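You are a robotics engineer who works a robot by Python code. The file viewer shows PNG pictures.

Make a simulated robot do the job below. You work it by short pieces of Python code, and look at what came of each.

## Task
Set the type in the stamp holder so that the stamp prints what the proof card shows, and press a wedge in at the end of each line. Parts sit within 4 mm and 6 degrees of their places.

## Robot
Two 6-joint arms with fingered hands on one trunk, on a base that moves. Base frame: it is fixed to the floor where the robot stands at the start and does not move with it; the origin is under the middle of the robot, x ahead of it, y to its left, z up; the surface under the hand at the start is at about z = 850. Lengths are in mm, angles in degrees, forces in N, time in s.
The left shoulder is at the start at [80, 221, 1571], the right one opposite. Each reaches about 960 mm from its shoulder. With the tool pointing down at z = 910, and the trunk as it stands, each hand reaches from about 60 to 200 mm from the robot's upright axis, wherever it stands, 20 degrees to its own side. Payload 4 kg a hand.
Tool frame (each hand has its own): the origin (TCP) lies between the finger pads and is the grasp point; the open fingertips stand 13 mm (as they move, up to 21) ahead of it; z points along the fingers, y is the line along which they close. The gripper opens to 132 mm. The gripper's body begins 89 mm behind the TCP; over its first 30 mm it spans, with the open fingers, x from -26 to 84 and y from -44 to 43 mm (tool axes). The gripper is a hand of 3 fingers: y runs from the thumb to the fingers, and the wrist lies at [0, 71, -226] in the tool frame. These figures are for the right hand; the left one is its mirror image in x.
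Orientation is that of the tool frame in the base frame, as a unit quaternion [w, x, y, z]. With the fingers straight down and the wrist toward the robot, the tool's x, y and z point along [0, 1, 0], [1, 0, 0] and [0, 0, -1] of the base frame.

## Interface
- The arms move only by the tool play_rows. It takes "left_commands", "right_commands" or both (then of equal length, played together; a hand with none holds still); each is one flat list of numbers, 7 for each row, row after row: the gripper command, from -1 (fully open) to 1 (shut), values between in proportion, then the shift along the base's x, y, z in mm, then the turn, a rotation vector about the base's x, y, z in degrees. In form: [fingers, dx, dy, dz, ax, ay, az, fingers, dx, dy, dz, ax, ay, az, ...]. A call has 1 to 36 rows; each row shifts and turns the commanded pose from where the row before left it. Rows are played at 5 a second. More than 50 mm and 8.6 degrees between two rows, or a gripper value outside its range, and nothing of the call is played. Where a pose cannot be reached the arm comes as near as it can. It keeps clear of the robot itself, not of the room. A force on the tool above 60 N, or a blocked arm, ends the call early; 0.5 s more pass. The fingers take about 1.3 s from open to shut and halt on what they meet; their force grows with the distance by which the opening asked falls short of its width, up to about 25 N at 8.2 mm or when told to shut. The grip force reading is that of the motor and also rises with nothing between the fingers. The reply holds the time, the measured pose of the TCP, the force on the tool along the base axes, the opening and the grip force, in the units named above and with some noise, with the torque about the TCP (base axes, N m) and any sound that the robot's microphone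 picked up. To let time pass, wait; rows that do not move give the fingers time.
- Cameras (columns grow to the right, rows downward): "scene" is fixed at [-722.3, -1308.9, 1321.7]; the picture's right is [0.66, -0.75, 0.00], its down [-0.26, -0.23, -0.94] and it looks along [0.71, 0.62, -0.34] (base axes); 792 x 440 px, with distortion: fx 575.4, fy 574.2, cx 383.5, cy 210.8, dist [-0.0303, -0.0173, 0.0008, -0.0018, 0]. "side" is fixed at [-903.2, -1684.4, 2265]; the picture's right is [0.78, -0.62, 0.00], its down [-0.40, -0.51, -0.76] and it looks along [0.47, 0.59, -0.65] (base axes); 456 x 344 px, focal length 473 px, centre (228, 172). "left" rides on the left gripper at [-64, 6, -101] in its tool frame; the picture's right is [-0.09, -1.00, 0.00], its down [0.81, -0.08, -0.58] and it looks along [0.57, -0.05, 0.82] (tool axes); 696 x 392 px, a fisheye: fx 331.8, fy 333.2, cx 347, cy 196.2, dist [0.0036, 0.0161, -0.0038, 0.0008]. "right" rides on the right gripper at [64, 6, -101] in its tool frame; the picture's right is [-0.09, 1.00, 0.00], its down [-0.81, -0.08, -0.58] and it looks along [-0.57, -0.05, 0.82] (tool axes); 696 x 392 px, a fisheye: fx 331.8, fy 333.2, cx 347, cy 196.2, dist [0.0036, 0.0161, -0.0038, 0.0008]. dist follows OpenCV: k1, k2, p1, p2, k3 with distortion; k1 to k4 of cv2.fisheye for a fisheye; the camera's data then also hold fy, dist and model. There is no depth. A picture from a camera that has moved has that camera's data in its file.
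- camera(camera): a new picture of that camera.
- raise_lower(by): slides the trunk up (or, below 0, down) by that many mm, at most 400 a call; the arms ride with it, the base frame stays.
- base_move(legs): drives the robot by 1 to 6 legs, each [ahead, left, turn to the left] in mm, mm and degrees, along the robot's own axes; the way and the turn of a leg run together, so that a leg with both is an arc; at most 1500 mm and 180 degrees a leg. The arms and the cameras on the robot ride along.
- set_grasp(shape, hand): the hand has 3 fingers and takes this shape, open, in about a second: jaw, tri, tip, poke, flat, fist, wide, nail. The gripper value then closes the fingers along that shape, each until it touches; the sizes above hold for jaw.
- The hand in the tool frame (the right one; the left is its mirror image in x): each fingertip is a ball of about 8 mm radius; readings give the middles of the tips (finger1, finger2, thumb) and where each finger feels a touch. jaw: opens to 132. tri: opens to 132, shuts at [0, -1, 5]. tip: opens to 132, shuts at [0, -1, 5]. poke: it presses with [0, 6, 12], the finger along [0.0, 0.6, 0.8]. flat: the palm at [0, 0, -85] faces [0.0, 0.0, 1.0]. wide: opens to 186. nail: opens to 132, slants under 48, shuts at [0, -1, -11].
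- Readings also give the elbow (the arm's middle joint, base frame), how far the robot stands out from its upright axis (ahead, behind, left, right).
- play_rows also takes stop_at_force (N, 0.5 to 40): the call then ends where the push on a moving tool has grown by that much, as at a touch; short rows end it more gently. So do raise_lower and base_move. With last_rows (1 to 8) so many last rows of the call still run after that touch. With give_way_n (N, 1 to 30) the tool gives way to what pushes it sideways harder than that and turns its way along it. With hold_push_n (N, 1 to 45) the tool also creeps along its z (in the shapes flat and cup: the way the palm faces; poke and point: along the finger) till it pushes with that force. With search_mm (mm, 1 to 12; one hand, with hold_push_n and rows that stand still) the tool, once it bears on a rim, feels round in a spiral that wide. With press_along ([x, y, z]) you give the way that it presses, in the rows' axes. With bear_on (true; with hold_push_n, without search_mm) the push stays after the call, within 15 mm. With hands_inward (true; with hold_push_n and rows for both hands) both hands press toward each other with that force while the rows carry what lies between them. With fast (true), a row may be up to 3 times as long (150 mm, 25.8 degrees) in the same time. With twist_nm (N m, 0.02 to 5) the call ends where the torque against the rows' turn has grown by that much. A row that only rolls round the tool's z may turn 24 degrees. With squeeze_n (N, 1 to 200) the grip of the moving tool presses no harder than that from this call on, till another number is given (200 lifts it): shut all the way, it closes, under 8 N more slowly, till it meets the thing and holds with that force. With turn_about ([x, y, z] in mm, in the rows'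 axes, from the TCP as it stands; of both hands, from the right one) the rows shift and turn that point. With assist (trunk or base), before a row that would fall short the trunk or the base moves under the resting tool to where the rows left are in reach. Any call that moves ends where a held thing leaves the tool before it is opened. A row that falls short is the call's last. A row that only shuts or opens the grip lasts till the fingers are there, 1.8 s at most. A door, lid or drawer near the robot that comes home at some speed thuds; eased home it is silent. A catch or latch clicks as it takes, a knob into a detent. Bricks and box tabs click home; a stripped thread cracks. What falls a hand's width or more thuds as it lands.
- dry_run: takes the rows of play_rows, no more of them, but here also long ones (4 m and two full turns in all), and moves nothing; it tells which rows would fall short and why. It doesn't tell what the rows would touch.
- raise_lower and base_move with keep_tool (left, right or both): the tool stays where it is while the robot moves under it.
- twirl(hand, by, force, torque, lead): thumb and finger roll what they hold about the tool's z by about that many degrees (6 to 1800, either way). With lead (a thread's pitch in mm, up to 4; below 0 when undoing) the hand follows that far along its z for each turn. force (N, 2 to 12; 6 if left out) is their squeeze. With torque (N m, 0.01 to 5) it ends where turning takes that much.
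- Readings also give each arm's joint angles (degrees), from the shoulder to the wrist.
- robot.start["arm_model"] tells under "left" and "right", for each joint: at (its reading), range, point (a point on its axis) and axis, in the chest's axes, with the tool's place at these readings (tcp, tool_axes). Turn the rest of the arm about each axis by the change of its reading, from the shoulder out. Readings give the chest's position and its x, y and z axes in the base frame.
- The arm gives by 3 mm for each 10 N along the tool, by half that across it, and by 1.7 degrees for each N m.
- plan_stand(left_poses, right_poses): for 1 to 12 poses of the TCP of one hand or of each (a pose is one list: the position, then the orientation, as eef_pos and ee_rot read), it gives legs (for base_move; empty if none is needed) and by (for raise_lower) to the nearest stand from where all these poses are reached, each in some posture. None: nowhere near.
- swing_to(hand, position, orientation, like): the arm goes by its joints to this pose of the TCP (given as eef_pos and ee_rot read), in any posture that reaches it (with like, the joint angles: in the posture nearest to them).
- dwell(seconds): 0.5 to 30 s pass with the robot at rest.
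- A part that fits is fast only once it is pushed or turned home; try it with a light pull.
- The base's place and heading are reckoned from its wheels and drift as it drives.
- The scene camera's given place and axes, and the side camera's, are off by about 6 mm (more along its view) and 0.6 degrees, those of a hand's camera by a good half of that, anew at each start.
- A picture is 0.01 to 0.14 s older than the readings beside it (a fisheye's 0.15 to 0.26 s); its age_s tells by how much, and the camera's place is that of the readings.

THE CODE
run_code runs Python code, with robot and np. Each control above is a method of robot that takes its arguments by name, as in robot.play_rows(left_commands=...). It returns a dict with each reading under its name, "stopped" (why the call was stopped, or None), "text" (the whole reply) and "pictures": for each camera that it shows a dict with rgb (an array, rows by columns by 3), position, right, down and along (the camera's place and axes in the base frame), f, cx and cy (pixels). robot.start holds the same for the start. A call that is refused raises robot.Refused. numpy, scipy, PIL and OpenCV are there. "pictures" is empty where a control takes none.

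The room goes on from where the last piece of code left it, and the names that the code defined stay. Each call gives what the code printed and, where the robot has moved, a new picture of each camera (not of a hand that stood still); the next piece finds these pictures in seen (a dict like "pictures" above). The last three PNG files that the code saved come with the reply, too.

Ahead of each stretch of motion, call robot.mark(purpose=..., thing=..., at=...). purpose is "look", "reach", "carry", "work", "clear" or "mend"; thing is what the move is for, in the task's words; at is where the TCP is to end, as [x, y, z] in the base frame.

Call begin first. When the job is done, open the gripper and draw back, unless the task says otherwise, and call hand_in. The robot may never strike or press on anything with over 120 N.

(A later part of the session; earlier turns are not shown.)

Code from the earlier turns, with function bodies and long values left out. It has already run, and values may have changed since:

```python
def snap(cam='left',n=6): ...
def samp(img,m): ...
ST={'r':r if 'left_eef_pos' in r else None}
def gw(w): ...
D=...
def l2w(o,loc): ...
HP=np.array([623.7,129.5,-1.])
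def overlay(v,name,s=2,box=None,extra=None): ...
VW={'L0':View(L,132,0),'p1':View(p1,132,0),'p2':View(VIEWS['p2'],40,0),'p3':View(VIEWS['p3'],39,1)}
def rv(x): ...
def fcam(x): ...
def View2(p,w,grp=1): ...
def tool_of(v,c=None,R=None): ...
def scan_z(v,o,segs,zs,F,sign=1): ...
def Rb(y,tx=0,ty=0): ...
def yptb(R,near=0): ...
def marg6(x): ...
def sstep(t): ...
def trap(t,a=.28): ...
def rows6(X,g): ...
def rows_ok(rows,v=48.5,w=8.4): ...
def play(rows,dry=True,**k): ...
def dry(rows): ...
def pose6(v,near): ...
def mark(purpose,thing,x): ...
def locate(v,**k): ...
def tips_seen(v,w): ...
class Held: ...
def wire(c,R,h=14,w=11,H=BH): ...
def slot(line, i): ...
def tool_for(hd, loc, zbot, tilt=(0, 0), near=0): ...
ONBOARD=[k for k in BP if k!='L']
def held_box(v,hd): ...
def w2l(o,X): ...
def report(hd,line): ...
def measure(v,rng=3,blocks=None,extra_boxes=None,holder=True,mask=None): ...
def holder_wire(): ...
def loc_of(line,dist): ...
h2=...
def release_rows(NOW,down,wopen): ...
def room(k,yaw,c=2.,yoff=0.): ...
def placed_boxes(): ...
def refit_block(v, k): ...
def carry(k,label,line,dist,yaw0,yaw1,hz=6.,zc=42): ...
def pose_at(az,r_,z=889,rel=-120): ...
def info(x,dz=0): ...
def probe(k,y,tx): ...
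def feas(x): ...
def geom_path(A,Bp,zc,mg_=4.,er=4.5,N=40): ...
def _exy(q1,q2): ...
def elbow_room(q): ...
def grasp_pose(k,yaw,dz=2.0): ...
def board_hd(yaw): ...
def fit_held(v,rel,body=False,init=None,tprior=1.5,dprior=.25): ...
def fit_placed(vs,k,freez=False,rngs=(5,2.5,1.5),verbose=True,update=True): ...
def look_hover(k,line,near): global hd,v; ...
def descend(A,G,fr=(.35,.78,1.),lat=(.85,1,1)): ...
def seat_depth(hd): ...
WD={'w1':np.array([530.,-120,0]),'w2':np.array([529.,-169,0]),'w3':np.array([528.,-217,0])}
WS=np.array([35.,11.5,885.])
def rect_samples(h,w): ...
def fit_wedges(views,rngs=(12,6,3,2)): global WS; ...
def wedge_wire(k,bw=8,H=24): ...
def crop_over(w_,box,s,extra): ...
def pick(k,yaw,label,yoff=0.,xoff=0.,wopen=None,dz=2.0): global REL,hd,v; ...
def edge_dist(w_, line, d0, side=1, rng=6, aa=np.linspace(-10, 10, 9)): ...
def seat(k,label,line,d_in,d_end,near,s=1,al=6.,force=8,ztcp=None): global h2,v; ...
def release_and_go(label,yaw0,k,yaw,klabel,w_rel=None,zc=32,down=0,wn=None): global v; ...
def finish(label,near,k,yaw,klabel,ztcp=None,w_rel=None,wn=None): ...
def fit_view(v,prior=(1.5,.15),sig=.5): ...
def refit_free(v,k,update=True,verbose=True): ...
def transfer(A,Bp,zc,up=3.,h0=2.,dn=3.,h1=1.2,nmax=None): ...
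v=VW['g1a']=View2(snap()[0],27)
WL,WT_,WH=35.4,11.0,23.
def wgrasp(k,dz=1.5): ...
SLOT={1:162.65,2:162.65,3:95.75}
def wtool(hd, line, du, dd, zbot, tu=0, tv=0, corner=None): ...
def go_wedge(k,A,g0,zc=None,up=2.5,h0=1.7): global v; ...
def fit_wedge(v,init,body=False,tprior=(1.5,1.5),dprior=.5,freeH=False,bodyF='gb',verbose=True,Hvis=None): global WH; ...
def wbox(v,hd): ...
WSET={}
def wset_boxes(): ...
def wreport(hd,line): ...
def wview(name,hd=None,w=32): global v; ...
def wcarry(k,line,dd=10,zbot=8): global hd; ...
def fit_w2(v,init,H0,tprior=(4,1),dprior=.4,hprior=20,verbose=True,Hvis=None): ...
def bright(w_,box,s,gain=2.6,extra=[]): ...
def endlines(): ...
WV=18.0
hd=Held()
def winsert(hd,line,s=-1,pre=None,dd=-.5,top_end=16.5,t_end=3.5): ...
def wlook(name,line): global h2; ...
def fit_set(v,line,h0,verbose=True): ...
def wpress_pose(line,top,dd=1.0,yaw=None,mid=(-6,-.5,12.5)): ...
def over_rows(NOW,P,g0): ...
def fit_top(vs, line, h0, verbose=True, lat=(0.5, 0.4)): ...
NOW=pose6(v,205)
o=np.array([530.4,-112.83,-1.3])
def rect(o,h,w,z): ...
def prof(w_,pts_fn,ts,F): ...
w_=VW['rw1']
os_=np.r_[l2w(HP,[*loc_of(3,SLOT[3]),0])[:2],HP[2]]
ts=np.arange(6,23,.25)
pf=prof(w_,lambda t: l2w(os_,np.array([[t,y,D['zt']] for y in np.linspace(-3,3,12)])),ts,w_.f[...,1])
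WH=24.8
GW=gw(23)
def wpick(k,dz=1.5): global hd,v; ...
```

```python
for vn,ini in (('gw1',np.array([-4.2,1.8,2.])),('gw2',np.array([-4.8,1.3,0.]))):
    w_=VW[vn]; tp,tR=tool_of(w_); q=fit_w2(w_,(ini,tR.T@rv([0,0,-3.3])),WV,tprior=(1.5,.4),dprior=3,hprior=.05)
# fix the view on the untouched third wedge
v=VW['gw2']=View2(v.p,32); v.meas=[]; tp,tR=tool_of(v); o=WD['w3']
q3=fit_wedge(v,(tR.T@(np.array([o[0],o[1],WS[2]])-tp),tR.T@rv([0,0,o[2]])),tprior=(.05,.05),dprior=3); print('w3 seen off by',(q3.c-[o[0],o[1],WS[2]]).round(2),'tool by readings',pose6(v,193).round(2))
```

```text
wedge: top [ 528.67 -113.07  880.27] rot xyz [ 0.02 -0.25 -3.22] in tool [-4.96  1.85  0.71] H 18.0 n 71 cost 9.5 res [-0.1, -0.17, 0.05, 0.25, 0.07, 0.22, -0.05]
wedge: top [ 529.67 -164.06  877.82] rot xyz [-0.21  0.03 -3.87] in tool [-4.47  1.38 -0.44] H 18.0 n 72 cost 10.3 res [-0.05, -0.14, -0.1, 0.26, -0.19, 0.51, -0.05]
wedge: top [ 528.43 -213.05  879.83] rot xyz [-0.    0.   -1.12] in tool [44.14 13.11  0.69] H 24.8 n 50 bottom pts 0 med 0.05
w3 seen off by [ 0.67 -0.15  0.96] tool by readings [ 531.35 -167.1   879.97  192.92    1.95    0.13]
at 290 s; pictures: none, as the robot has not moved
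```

```python
tp,tR=tool_of(v); hd=fit_w2(v,(np.array([-4.1,1.4,.4]),tR.T@rv([0,0,-3.3])),WV,tprior=(1.5,.4),dprior=.15,hprior=.05)
def wcarry(k,line,dd=6.5,zbot=7,tv=2):
    global hd
    NOW=pose6(v,193); H=wtool(hd,line,0,dd,zbot,0,tv)
    X=transfer(NOW,H,D['zb']+39,up=3.5,h0=2.4,dn=3.2,h1=1.0); rows=rows6(X,GW); print(len(rows),'rows')
    if not dry(rows): print(X.round(1)); return False
    mark('carry','wedge',H); r=play(rows)
    if r['stopped']: return False
    wview('i'+k,hd)
    hd=fit_w2(v,(hd.tc,hd.tR),WV,tprior=(2,.4),dprior=.2,hprior=.05); hd.H=WH; wreport(hd,line)
    overlay(v,'a.png',4,box=(220,60,480,260),extra=wire(hd.c,hd.R,WL/2,WT_/2,WV)); return True
wcarry('w2',1)
for k in ('*b','C','A1','P'): fit_placed([v],k)
fit_top([v],2,13);
```

```text
wedge: top [ 528.99 -163.49  879.7 ] rot xyz [-0.27 -0.02 -2.82] in tool [-4.04  1.48  0.32] H 18.0 n 71 cost 11.3 res [-0.15, -0.27, -0.32, -0.03, -0.62, 0.31, -0.02]
11 rows
t 293.5 stop None uvz [680.4  28.9 905.2] ypt [-165.79    4.     -0.52] F [-0.1 -0.4  0.4] w 29.1 gf 7.8 tips [[-12.1, 25.0, 5.7], [12.5, 18.2, 3.8], [0.9, -21.7, 2.7]] q [74.0, 0.2, 0.0, 85.9, 28.8, -62.8, 124.2]
   | left_touch: [[-10.0, 20.0, 4.8], -, [-2.6, -15.4, 4.4]]
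holder fit 41 0.04 dc [-1.59  0.36 -1.52] tool [679.49  29.01 905.14 194.01   3.9   -0.75]
wedge: top [675.91  32.25 905.06] rot xyz [-0.39  1.78 -2.26] in tool [-4.01  2.68  0.32] H 18.0 n 69 cost 9.5 res [-0.15, -0.24, 0.1, 0.17, -0.07, -0.46, -0.04]
bottom: across -1.78 right of slot middle 7.04 above rim 6.36 | top: across -1.01 right 6.88 above rim 31.15 rot [-0.39  1.78 -0.86]
*b  line 1 dist 145.83 across 0.09 yaw 0.25 top above rim 13.0 n 39
C   line 1 dist 121.77 across -0.15 yaw 0.42 top above rim 13.0 n 33
A1 not seen
P   line 2 dist 143.43 across -0.23 yaw 0.15 top above rim 12.99 n 40
line 2 wedge: across -0.14 right 0.04 top above rim 11.78 yaw 0.31 pts [8, 18, 8, 18] cost 0.9
at 293 s; pictures: scene, left, side, a.png
```

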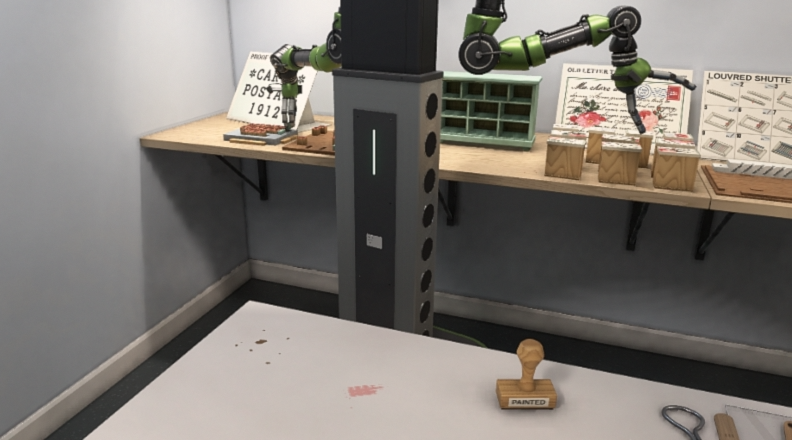

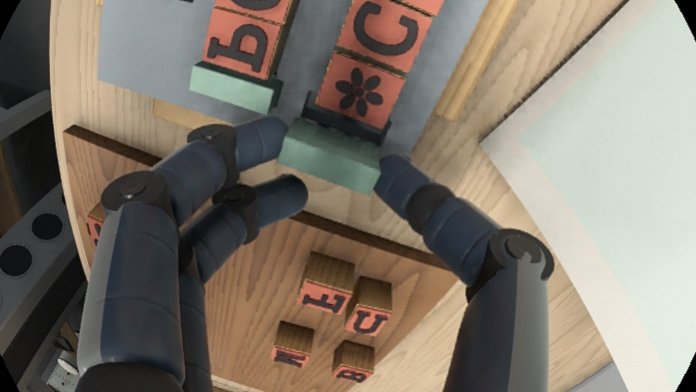

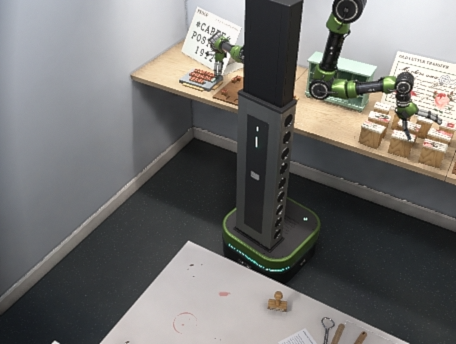

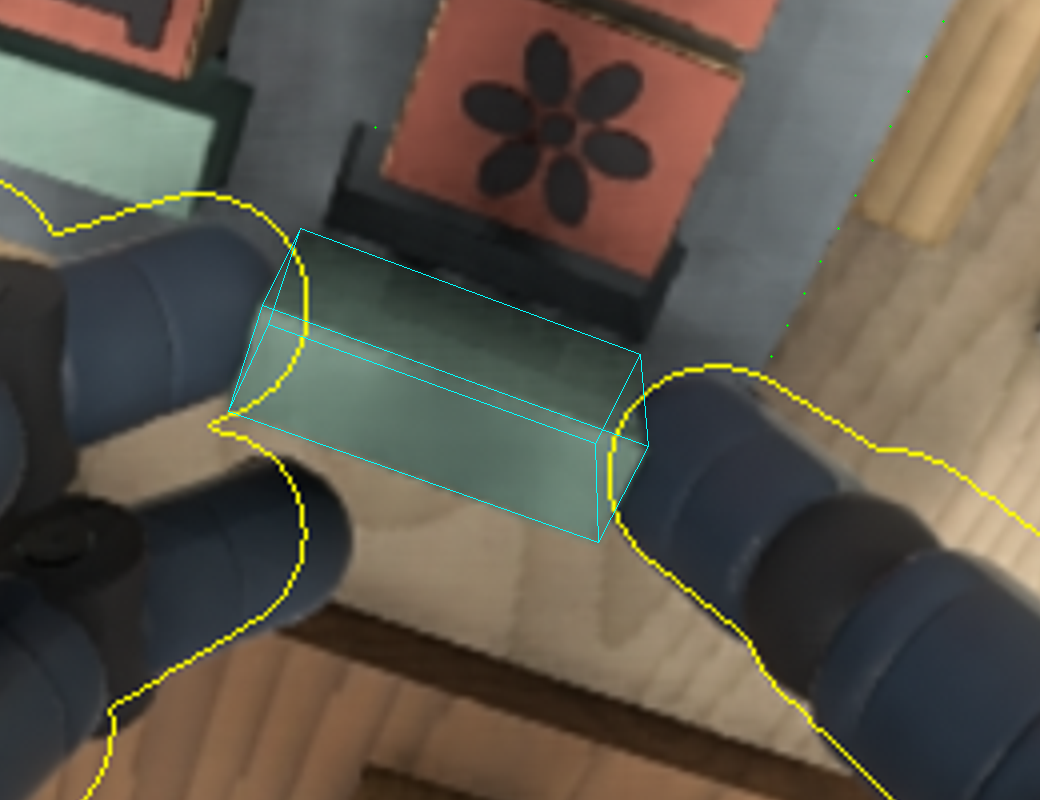

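```python
WH=24.0; WSET[2]=12.
st=[(-1.3,3.5,4.2,4.5),(-1.5,1.2,2.6,6.3),(-1.5,.6,1.,6.5),(-1.4,.6,-.9,6.5),(-.1,.6,-1.5,6.5),(1.1,.2,-2.3,6.5),(1.0,-1.6,-3.3,6.5),(.9,-3.0,-3.5,6.5),(.8,-3.0,-3.7,6.3),(.7,-.8,-5.2,6),(.5,.3,-7.2,6)]
X=np.array([pose6(v,193)]+[wtool(hd,1,du,d_,z,0,t,corner=(1,0)) for du,d_,z,t in st]); rows=rows6(X,GW)
if dry(rows):
    mark('carry','wedge',X[-1]); r=play(rows,stop_at_force=6); wlook('sw2',1); print('aim',X[-1].round(2))
    for k in ('*b','C'): fit_placed([v],k)
```

```text
t 296.1 stop None uvz [683.8  35.7 892. ] ypt [-164.73    8.06   -2.25] F [-2.5 -0.2  1.3] w 27.5 gf 7.7 tips [[-12.1, 25.0, 5.7], [12.5, 18.2, 3.8], [0.1, -21.0, 3.7]] q [71.3, 2.9, 0.0, 81.3, 23.2, -60.9, 128.0]
   | left_touch: [[-9.6, 20.3, 5.4], -, [-2.0, -14.4, 5.0]]
holder fit 50 0.03 dc [-1.42 -0.93  1.6 ] tool [683.96  35.58 894.23 194.97   8.03  -2.38]
wedge: top [679.75  38.88 894.67] rot xyz [ 0.25  5.96 -0.71] in tool [-4.27  3.24  0.19] H 18.0 n 53 cost 4.8 res [-0.14, -0.23, 0.1, 0.03, 0.13, -0.26, -0.57]
bottom: across 0.18 right of slot middle 0.09 above rim -3.11 | top: across 2.68 right 0.16 above rim 20.76 rot [0.25 5.96 0.68]
aim [683.81  35.54 892.22 195.     7.83  -2.31]
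*b  line 1 dist 144.96 across 0.12 yaw 0.72 top above rim 13.0 n 40
C   line 1 dist 121.82 across -0.18 yaw 0.59 top above rim 13.0 n 40
at 296 s; pictures: scene, left, side, a.png, b.png
```

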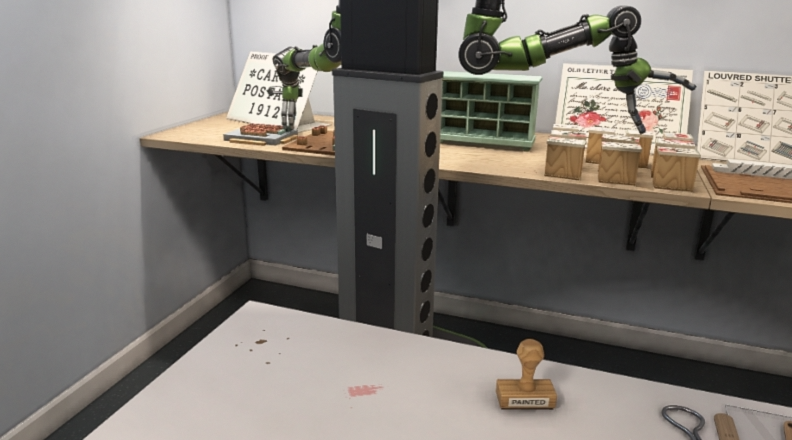

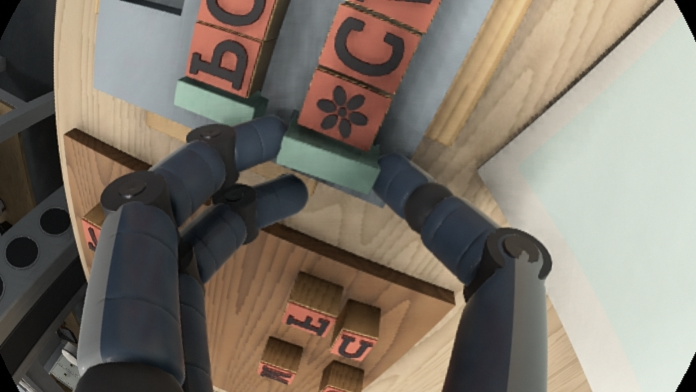

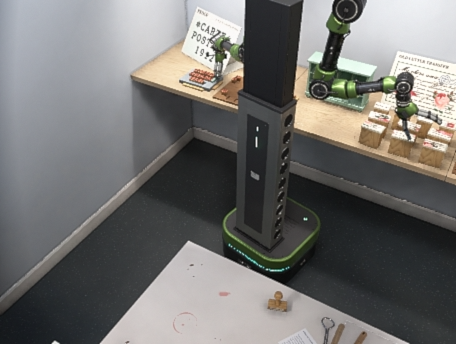

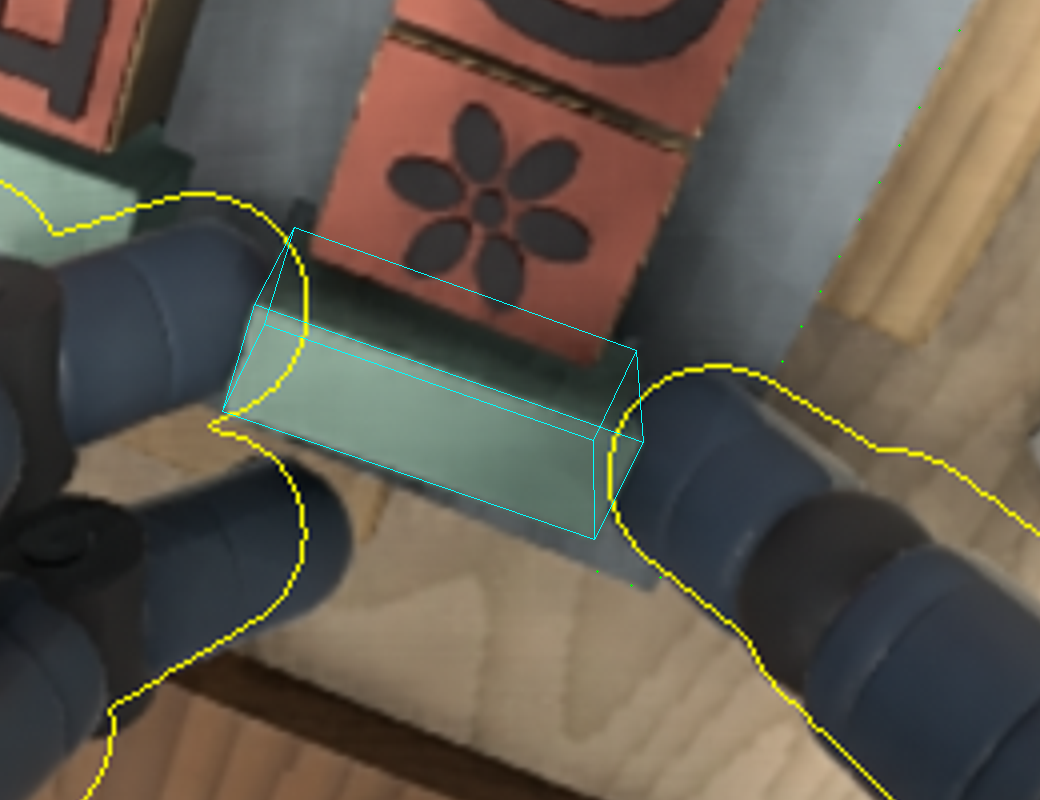

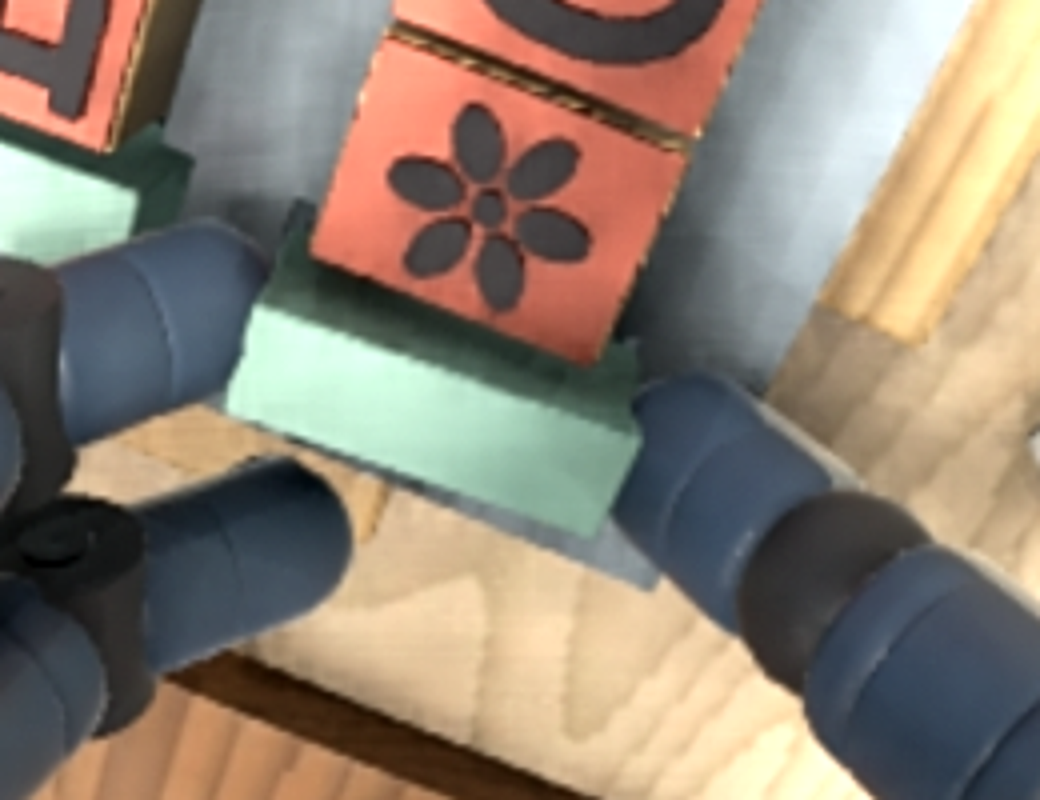

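```python
NOW=pose6(v,193); A=wtool(h2,1,.0,0,-7.5,0,5,corner=(1,0)); print((A-NOW).round(2))
rows=rows6(np.array([NOW,A]),GW)+[[gw(37),0,0,0,0,0,0]]
GP=gw(4)
def over_rows(NOW,P,g0):
    X=[NOW]
    for f,z in ((0,.35),(.1,.9),(.5,1.1),(.9,1.06),(1,1)):
        x=NOW+(P-NOW)*f; x[2]=NOW[2]+(P[2]-NOW[2])*z; X.append(x)
    return rows6(np.array(X),[g0,g0,GP,GP,GP])
P=wpress_pose(1,19); r2=over_rows(A,P,gw(37))
if dry(rows+r2):
    mark('carry','wedge',A); r=play(rows)
    mark('reach','wedge',P); r=play(r2,squeeze_n=200)
    wview('pw2',None,w=6); x_,ex=fit_top([v],1,12); bright(v,(270,70,420,180),7,1.8,ex).save('a.png')
```

```text
[-0.54  0.12 -2.73 -0.73 -0.86  0.5 ]
t 297.7 stop None uvz [685.8  37.6 891.2] ypt [-165.39    6.89   -1.91] F [ 0.3 -0.6  3.6] w 36.4 gf 0.1 tips [[-12.3, 27.6, 5.1], [12.7, 21.6, 3.1], [0.6, -24.5, 3.1]] q [72.1, 2.7, 0.0, 81.1, 25.3, -60.5, 126.0]
   | left_touch: [[-14.1, 31.2, 8.1], -, [3.2, -25.7, 13.2]]
t 299.4 stop None uvz [679.8  31.7 902.6] ypt [-154.58    1.68    0.42] F [-0.5 -0.4  0.3] w 8.3 gf 0.1 tips [[-12.2, 16.0, 4.2], [11.8, 10.8, 4.8], [0.4, -12.1, 4.1]] q [74.2, -0.9, 0.0, 86.4, 26.7, -56.3, 134.4]
holder fit 49 0.04 dc [ 0.21 -0.26  0.57] tool [681.09  32.26 903.36 205.24   1.78   0.32]
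line 1 wedge: across -0.45 right 1.07 top above rim 11.06 yaw 0.35 pts [0, 12, 4, 17] cost 9.9
at 299 s; pictures: scene, left, side, a.png
```

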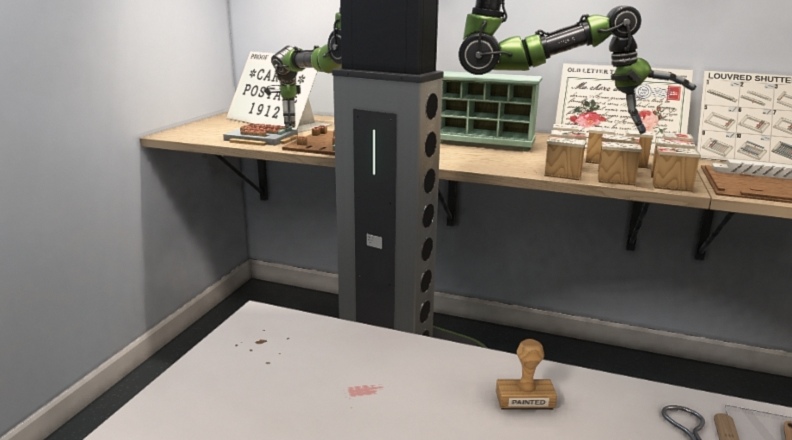

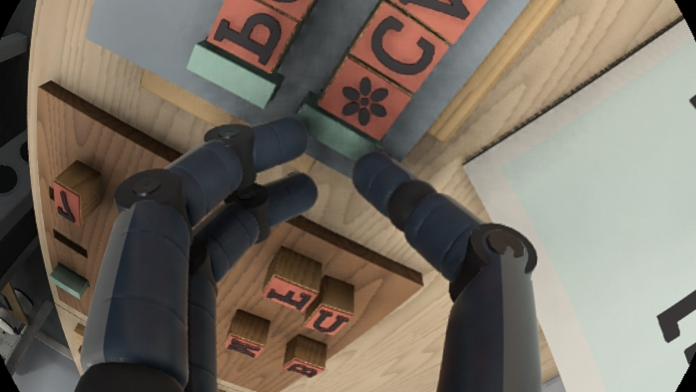

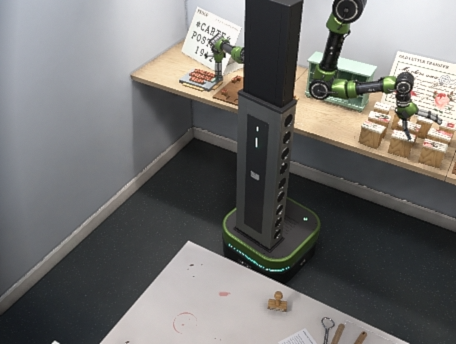

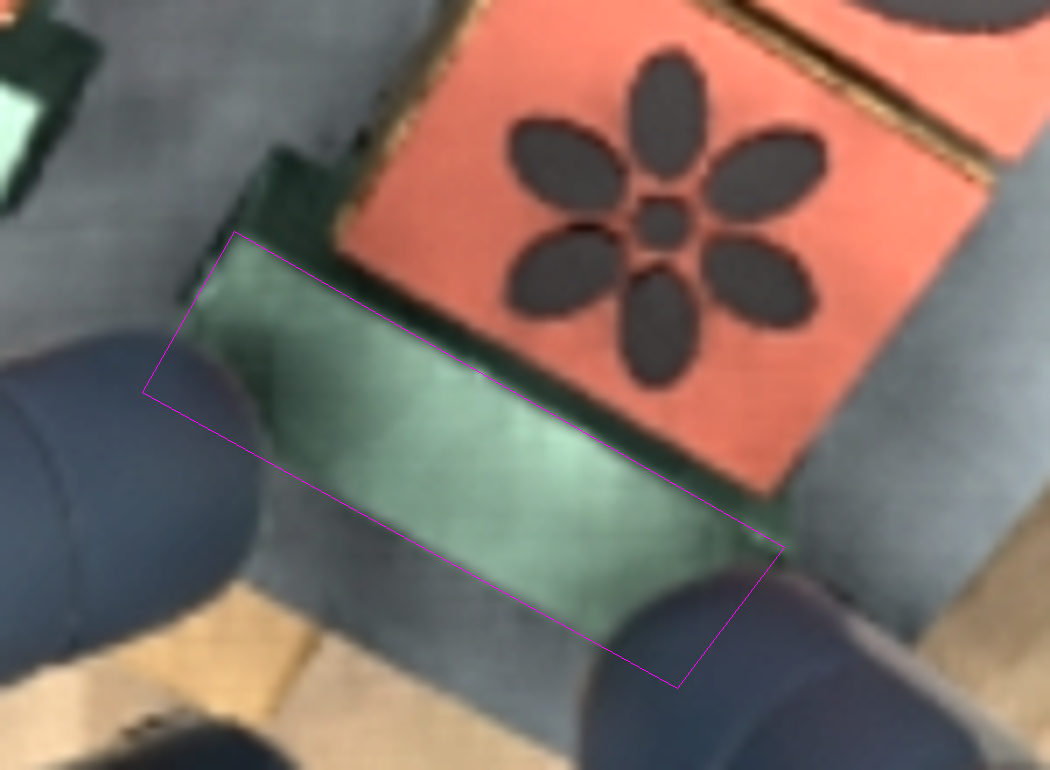

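```python
def wpress(line,mid=(-6,1,12.5),force=9):
    NOW=pose6(v,205); P=wpress_pose(line,12,dd=.8,mid=mid)
    mark('work','wedge',P)
    X=np.array([NOW+(P-NOW)*f for f in (0,.35,.7,1.)]+[P-[0,0,z,0,0,0] for z in (1.6,3.2,4.8,6.4,8.)])
    r=play(rows6(X,GP),stop_at_force=force); return r
r=wpress(1)
wview('qw2',None,w=4); x_,ex=fit_top([v],1,12); bright(v,(270,70,420,180),7,1.8,ex).save('a.png')
```

```text
t 301.1 stop stopped in row 6 (left hand): the force on the tool changed by as much as was asked; the commanded pose now lies on the row's line, as far along as the tool got uvz [681.1  33.  901.6] ypt [-154.67    2.15   -0.14] F [-1.2 -1.4  3.5] w 3.0 gf 0.0 tips [[-11.9, 11.0, 5.2], [12.1, 9.8, 4.2], [0.7, -9.7, 3.9]] q [73.9, -0.7, 0.0, 86.0, 25.9, -56.0, 134.7]
   | left_touch: [-, -, [-0.1, -10.3, 14.5]]
   | heard: snap
holder fit 47 0.04 dc [ 0.09 -0.25 -0.04] tool [681.13  32.66 901.7  205.22   2.18  -0.07]
line 1 wedge: across -0.23 right -0.38 top above rim 12.16 yaw 0.63 pts [2, 4, 5, 15] cost 4.9
at 301 s; pictures: scene, left, side, a.png
```

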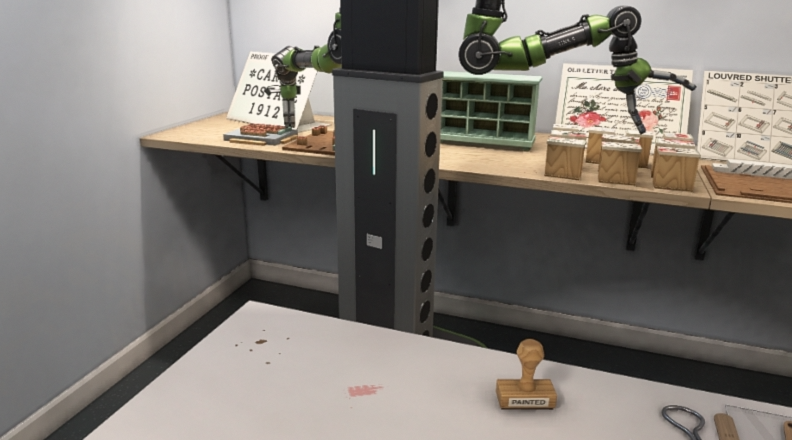

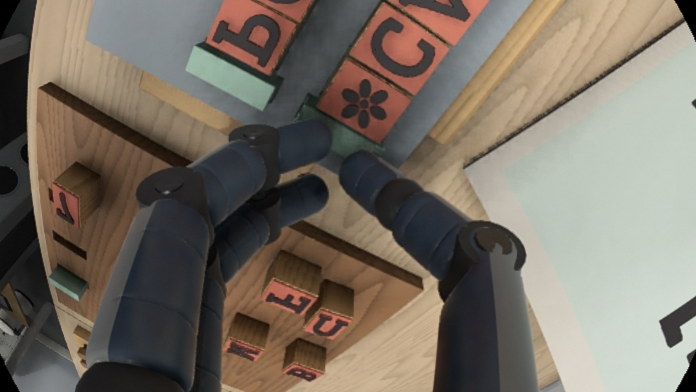

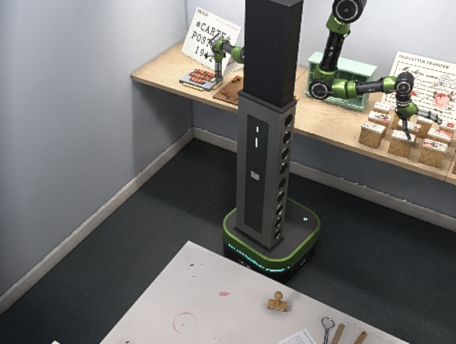

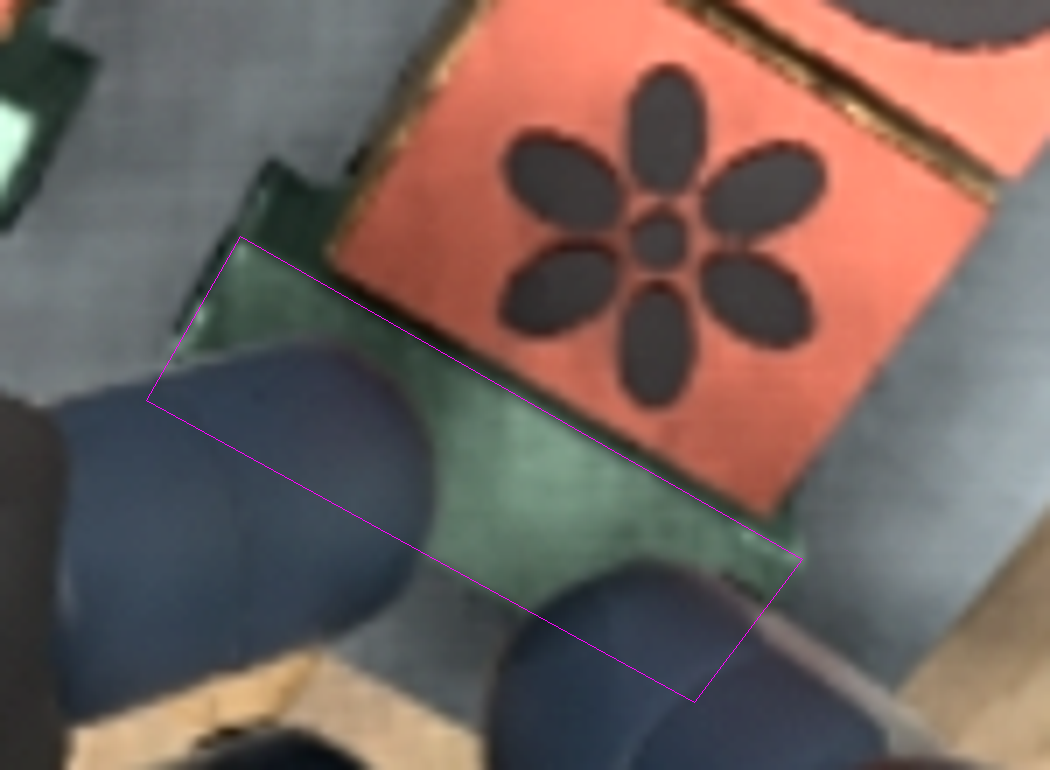

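```python
WSET[1]=12.
def go_wedge(k,A,g0,zc=None,up=2.5,h0=1.7):
    global v
    H=wgrasp(k)+[0,0,23,0,0,0]
    X=transfer(A,H,zc or D['zb']+32,up=up,h0=h0,dn=3,h1=.6); g=np.full(len(X)-1,gw(42)); g[:2]=g0; r2=rows6(X,g)
    if not dry(r2): print(X.round(1)); return False
    mark('reach','wedge',H); r=play(r2)
    if r['stopped']: return False
    v=VW['h'+k]=View2(snap()[0],42); v.meas=[]; print('tool by readings',pose6(v,193).round(2),'aim',H.round(2)); return True
NOW=pose6(v,205)-[0,0,1.2,0,0,0]
go_wedge('w3',NOW,GP,zc=D['zb']+30,up=2.2,h0=1.0)
o=WD['w3']; tp,tR=tool_of(v)
q=fit_wedge(v,(tR.T@(np.array([o[0],o[1],WS[2]])-tp),tR.T@rv([0,0,o[2]])),tprior=(.05,.05),dprior=1.5); print('seen off by',(q.c-[o[0],o[1],WS[2]]).round(2))
overlay(v,'a.png',3,box=(150,10,560,300),extra=wire(q.c,q.R,WL/2,WT_/2,16.4))
```

```text
t 304.4 stop None uvz [ 528.6 -218.   901.4] ypt [-167.6     1.95   -0.  ] F [-0.1 -0.2 -0.4] w 41.2 gf 0.1 tips [[-12.1, 29.4, 4.3], [12.2, 29.1, 4.7], [-0.1, -29.9, 4.3]] q [89.7, -42.2, 0.0, 114.9, 39.5, -61.2, 98.9]
tool by readings [ 530.43 -217.32  902.78  192.25    1.94   -0.13] aim [ 530.22 -218.2   903.32  192.48    2.      0.  ]
wedge: top [ 529.67 -212.01  879.38] rot xyz [-0.   -0.   -1.36] in tool [-5.3  -1.17 23.39] H 24.0 n 50 bottom pts 0 med 0.11
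seen off by [1.9  0.89 0.51]
at 304 s; pictures: scene, left, side, a.png
```

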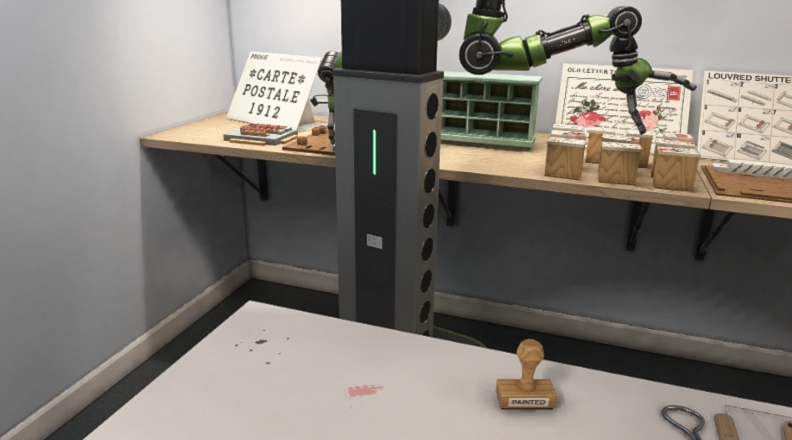

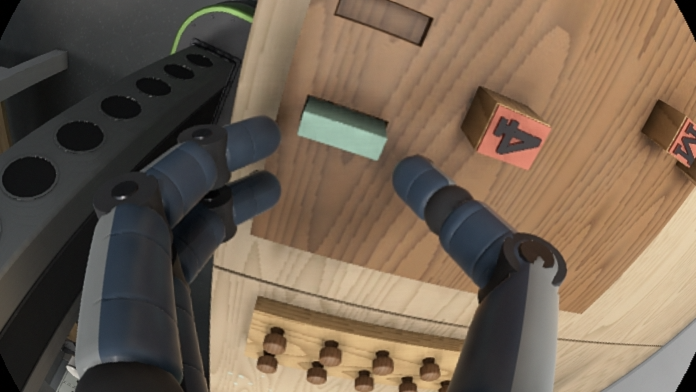

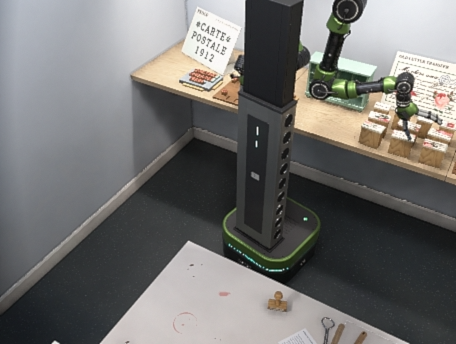

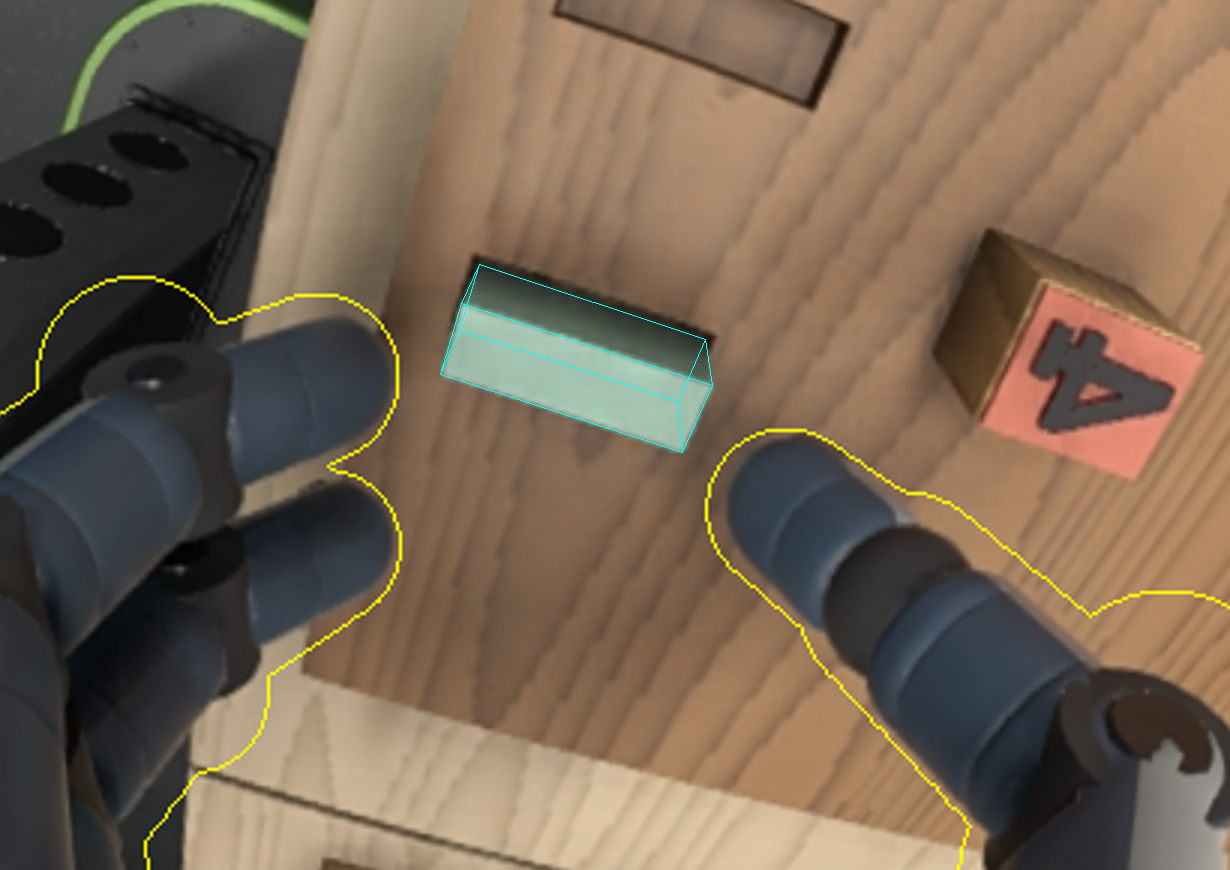

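```python
v.c=v.c-(q.c-[o[0],o[1],WS[2]]); locate(v,blocks=ONBOARD,holder=False); print(pose6(v,193).round(2))
wpick('w3',dz=2.0)
```

```text
fit n 34 med 0.38 dc [-1.13  0.06 -1.41] dr [-0.01  0.44 -0.79]
[ 528.51 -217.42  901.39  191.35    1.85   -0.11]
wedge: top [ 527.82 -211.7   878.86] rot xyz [-0.   0.  -2.3] in tool [-5.7  -1.17 22.51] H 24.0 n 50 bottom pts 0 med 0.1
t 306.8 stop None uvz [ 530.5 -218.4  882.2] ypt [-167.6     1.95   -0.  ] F [-0.8  0.1  0.3] w 28.9 gf 8.5 tips [[-12.5, 24.6, 5.8], [11.9, 16.1, 3.1], [0.3, -21.7, 2.9]] q [88.9, -40.8, 0.0, 110.9, 40.4, -58.6, 97.6]
   | left_touch: [[-10.1, 18.4, 5.5], -, [-1.9, -15.6, 3.5]]
fit n 22 med 0.08 dc [-2.    0.41  0.64] dr [ 0.    0.04 -0.01]
tool [ 528.93 -216.64  883.62  192.31    2.15   -0.12] aim [ 530.2  -217.04  880.82  191.5     2.      0.  ]
wedge: top [ 525.82 -213.06  878.85] rot xyz [-1.39 -0.06  1.28] in tool [-4.15  2.09  4.87] H 18.0 n 25 cost 5.7 res [-0.16, -0.58, 0.03, 0.12, None, -0.22, 0.05]
at 307 s; pictures: scene, left, side, a.png
```

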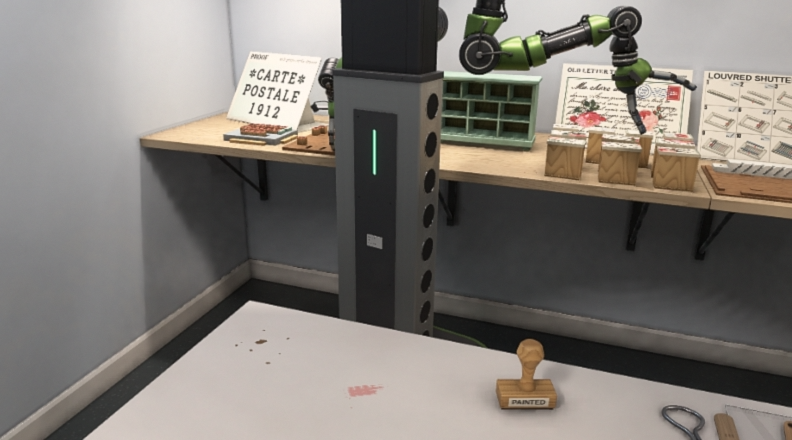

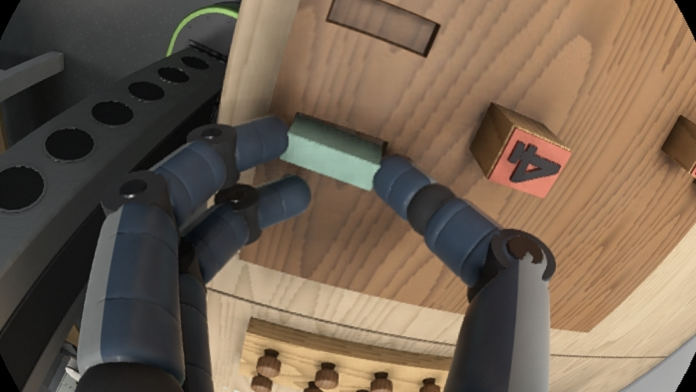

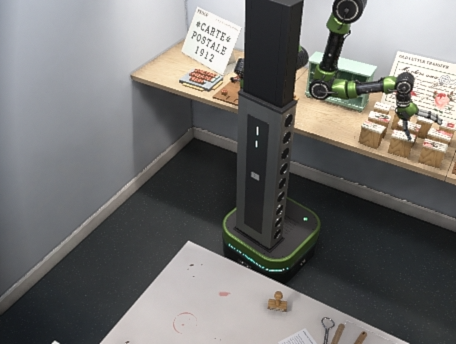

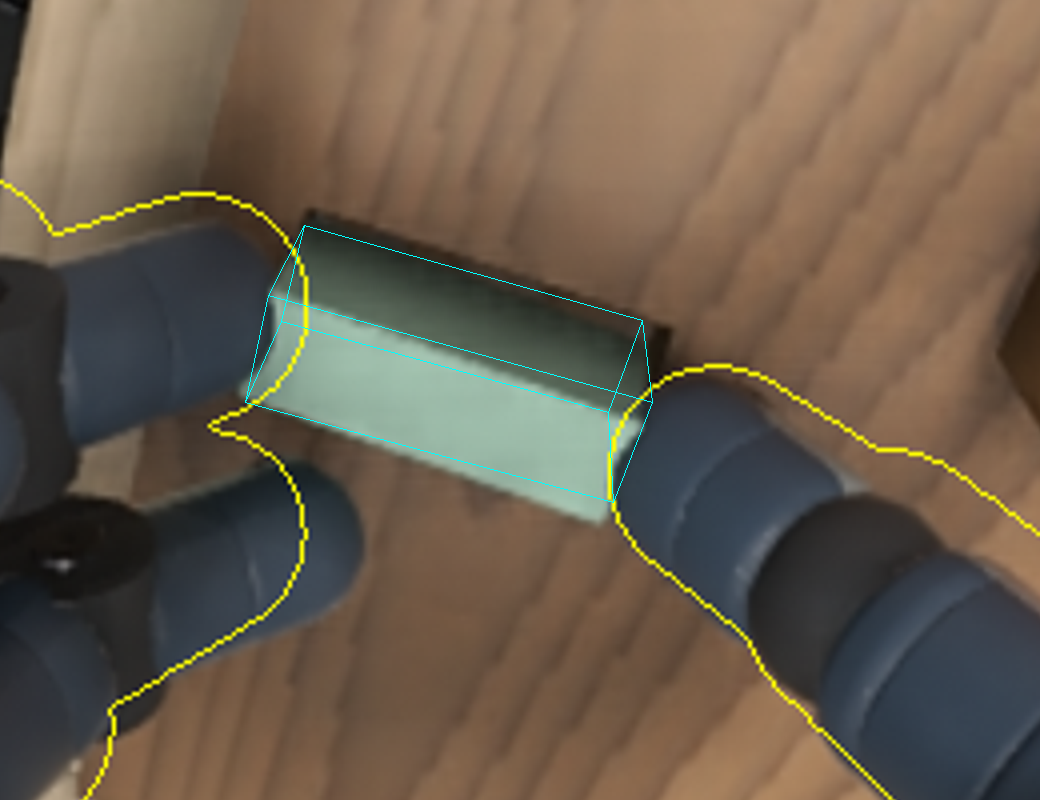

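```python
tp,tR=tool_of(v)
for z0 in (2.,3.,4.):
    q=fit_w2(v,(np.array([-4.2,2.2,z0]),tR.T@rv([0,0,-3.5])),WV,tprior=(1.5,.4),dprior=3,hprior=.05)
overlay(v,'a.png',4,box=(220,60,480,260),extra=wire(q.c,q.R,WL/2,WT_/2,WV))
r=ST['r']; print(r['left_touch'],r['left_fingertips'])
```

```text
wedge: top [ 525.71 -212.79  881.2 ] rot xyz [-0.97 -0.28 -3.69] in tool [-4.44  2.23  2.51] H 18.0 n 69 cost 7.7 res [-0.03, -0.09, -0.02, -0.21, 0.68, 0.4, 0.01]
wedge: top [ 525.71 -212.8   881.18] rot xyz [-0.96 -0.29 -3.68] in tool [-4.43  2.23  2.53] H 18.0 n 69 cost 7.7 res [-0.04, -0.1, -0.02, -0.23, 0.67, 0.39, 0.01]
wedge: top [ 525.71 -212.82  881.16] rot xyz [-0.95 -0.29 -3.68] in tool [-4.42  2.24  2.56] H 18.0 n 69 cost 7.8 res [-0.04, -0.1, -0.02, -0.24, 0.65, 0.39, 0.01]
[[-10.1, 18.4, 5.5], None, [-1.9, -15.6, 3.5]] [[-12.5, 24.6, 5.8], [11.9, 16.1, 3.1], [0.3, -21.7, 2.9]]
at 307 s; pictures: a.png
```

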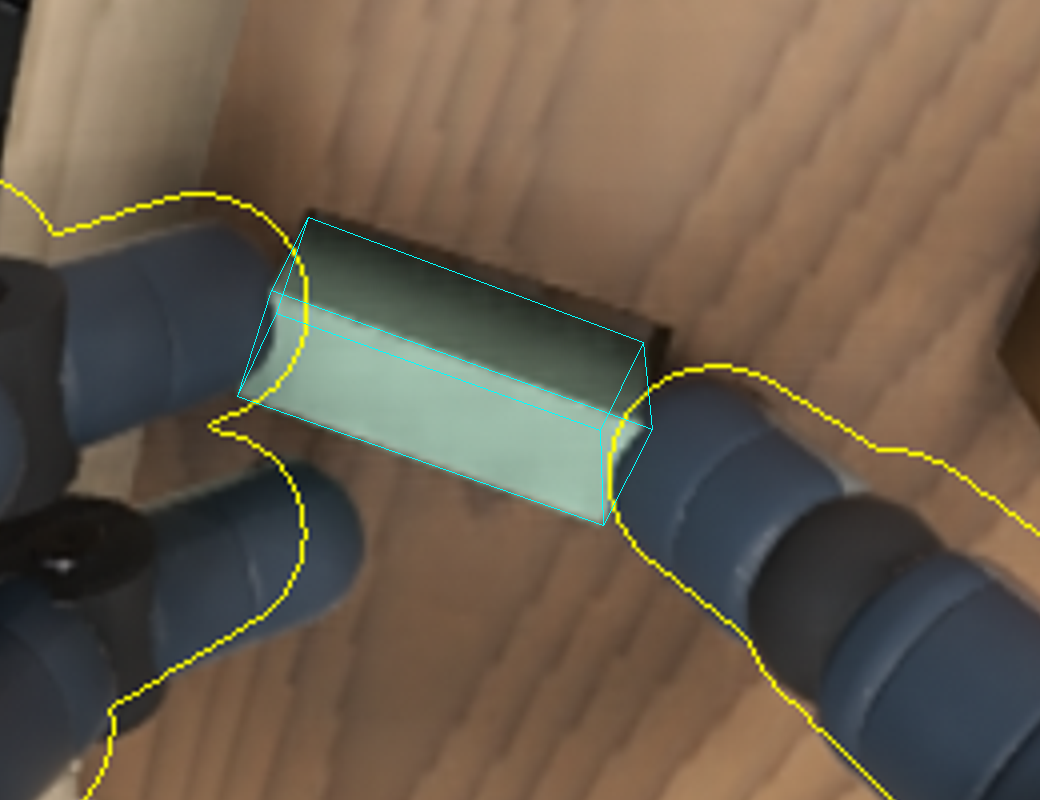

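```python
hd=fit_w2(v,(np.array([-3.8,2.2,3.6]),tR.T@rv([-.5,0,-3.5])),WV,tprior=(1.5,.4),dprior=.15,hprior=.05)
wcarry('w3',3,tv=-2)
for k in ('1a','9'): fit_placed([v],k)
for l in (1,2): fit_top([v],l,12)
```

```text
wedge: top [ 525.65 -213.37  880.2 ] rot xyz [-0.59 -0.23 -3.61] in tool [-3.89  2.38  3.53] H 18.0 n 68 cost 8.7 res [-0.18, -0.28, -0.09, -0.22, -0.14, 0.26, -0.08]
12 rows
t 310.5 stop None uvz [585.3  65.4 906.5] ypt [-165.25    0.26    0.  ] F [-0.2 -0.3 -0.7] w 28.0 gf 8.5 tips [[-11.7, 24.3, 5.6], [11.9, 16.1, 3.1], [0.7, -22.1, 3.8]] q [91.5, -0.4, 0.0, 86.1, 37.7, -70.6, 107.4]
   | left_touch: [[-10.5, 18.9, 5.1], -, [-2.5, -16.6, 4.0]]
holder fit 60 0.04 dc [ 0.64 -0.09 -0.49] tool [586.62  65.93 906.73 194.69   0.26  -0.2 ]
wedge: top [583.87  69.61 903.19] rot xyz [-0.05 -1.96 -0.91] in tool [-4.24  1.71  3.56] H 18.0 n 68 cost 8.8 res [-0.11, -0.22, 0.13, 0.13, 0.66, 1.37, -0.08]
bottom: across 2.88 right of slot middle 5.26 above rim 5.3 | top: across 2.06 right 5.24 above rim 29.28 rot [-0.05 -1.96  0.49]
1a  line 3 dist 78.03 across 0.42 yaw 0.18 top above rim 13.0 n 40
9   line 3 dist 55.18 across 0.41 yaw -0.2 top above rim 13.0 n 33
line 1 wedge: across 0.0 right 0.0 top above rim 12.0 yaw 0.0 pts [0, 0, 0, 0] cost 0.0
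line 2 wedge: across 0.02 right 0.01 top above rim 12.02 yaw 0.39 pts [0, 17, 8, 6] cost 2.1
at 311 s; pictures: scene, left, side, a.png
```

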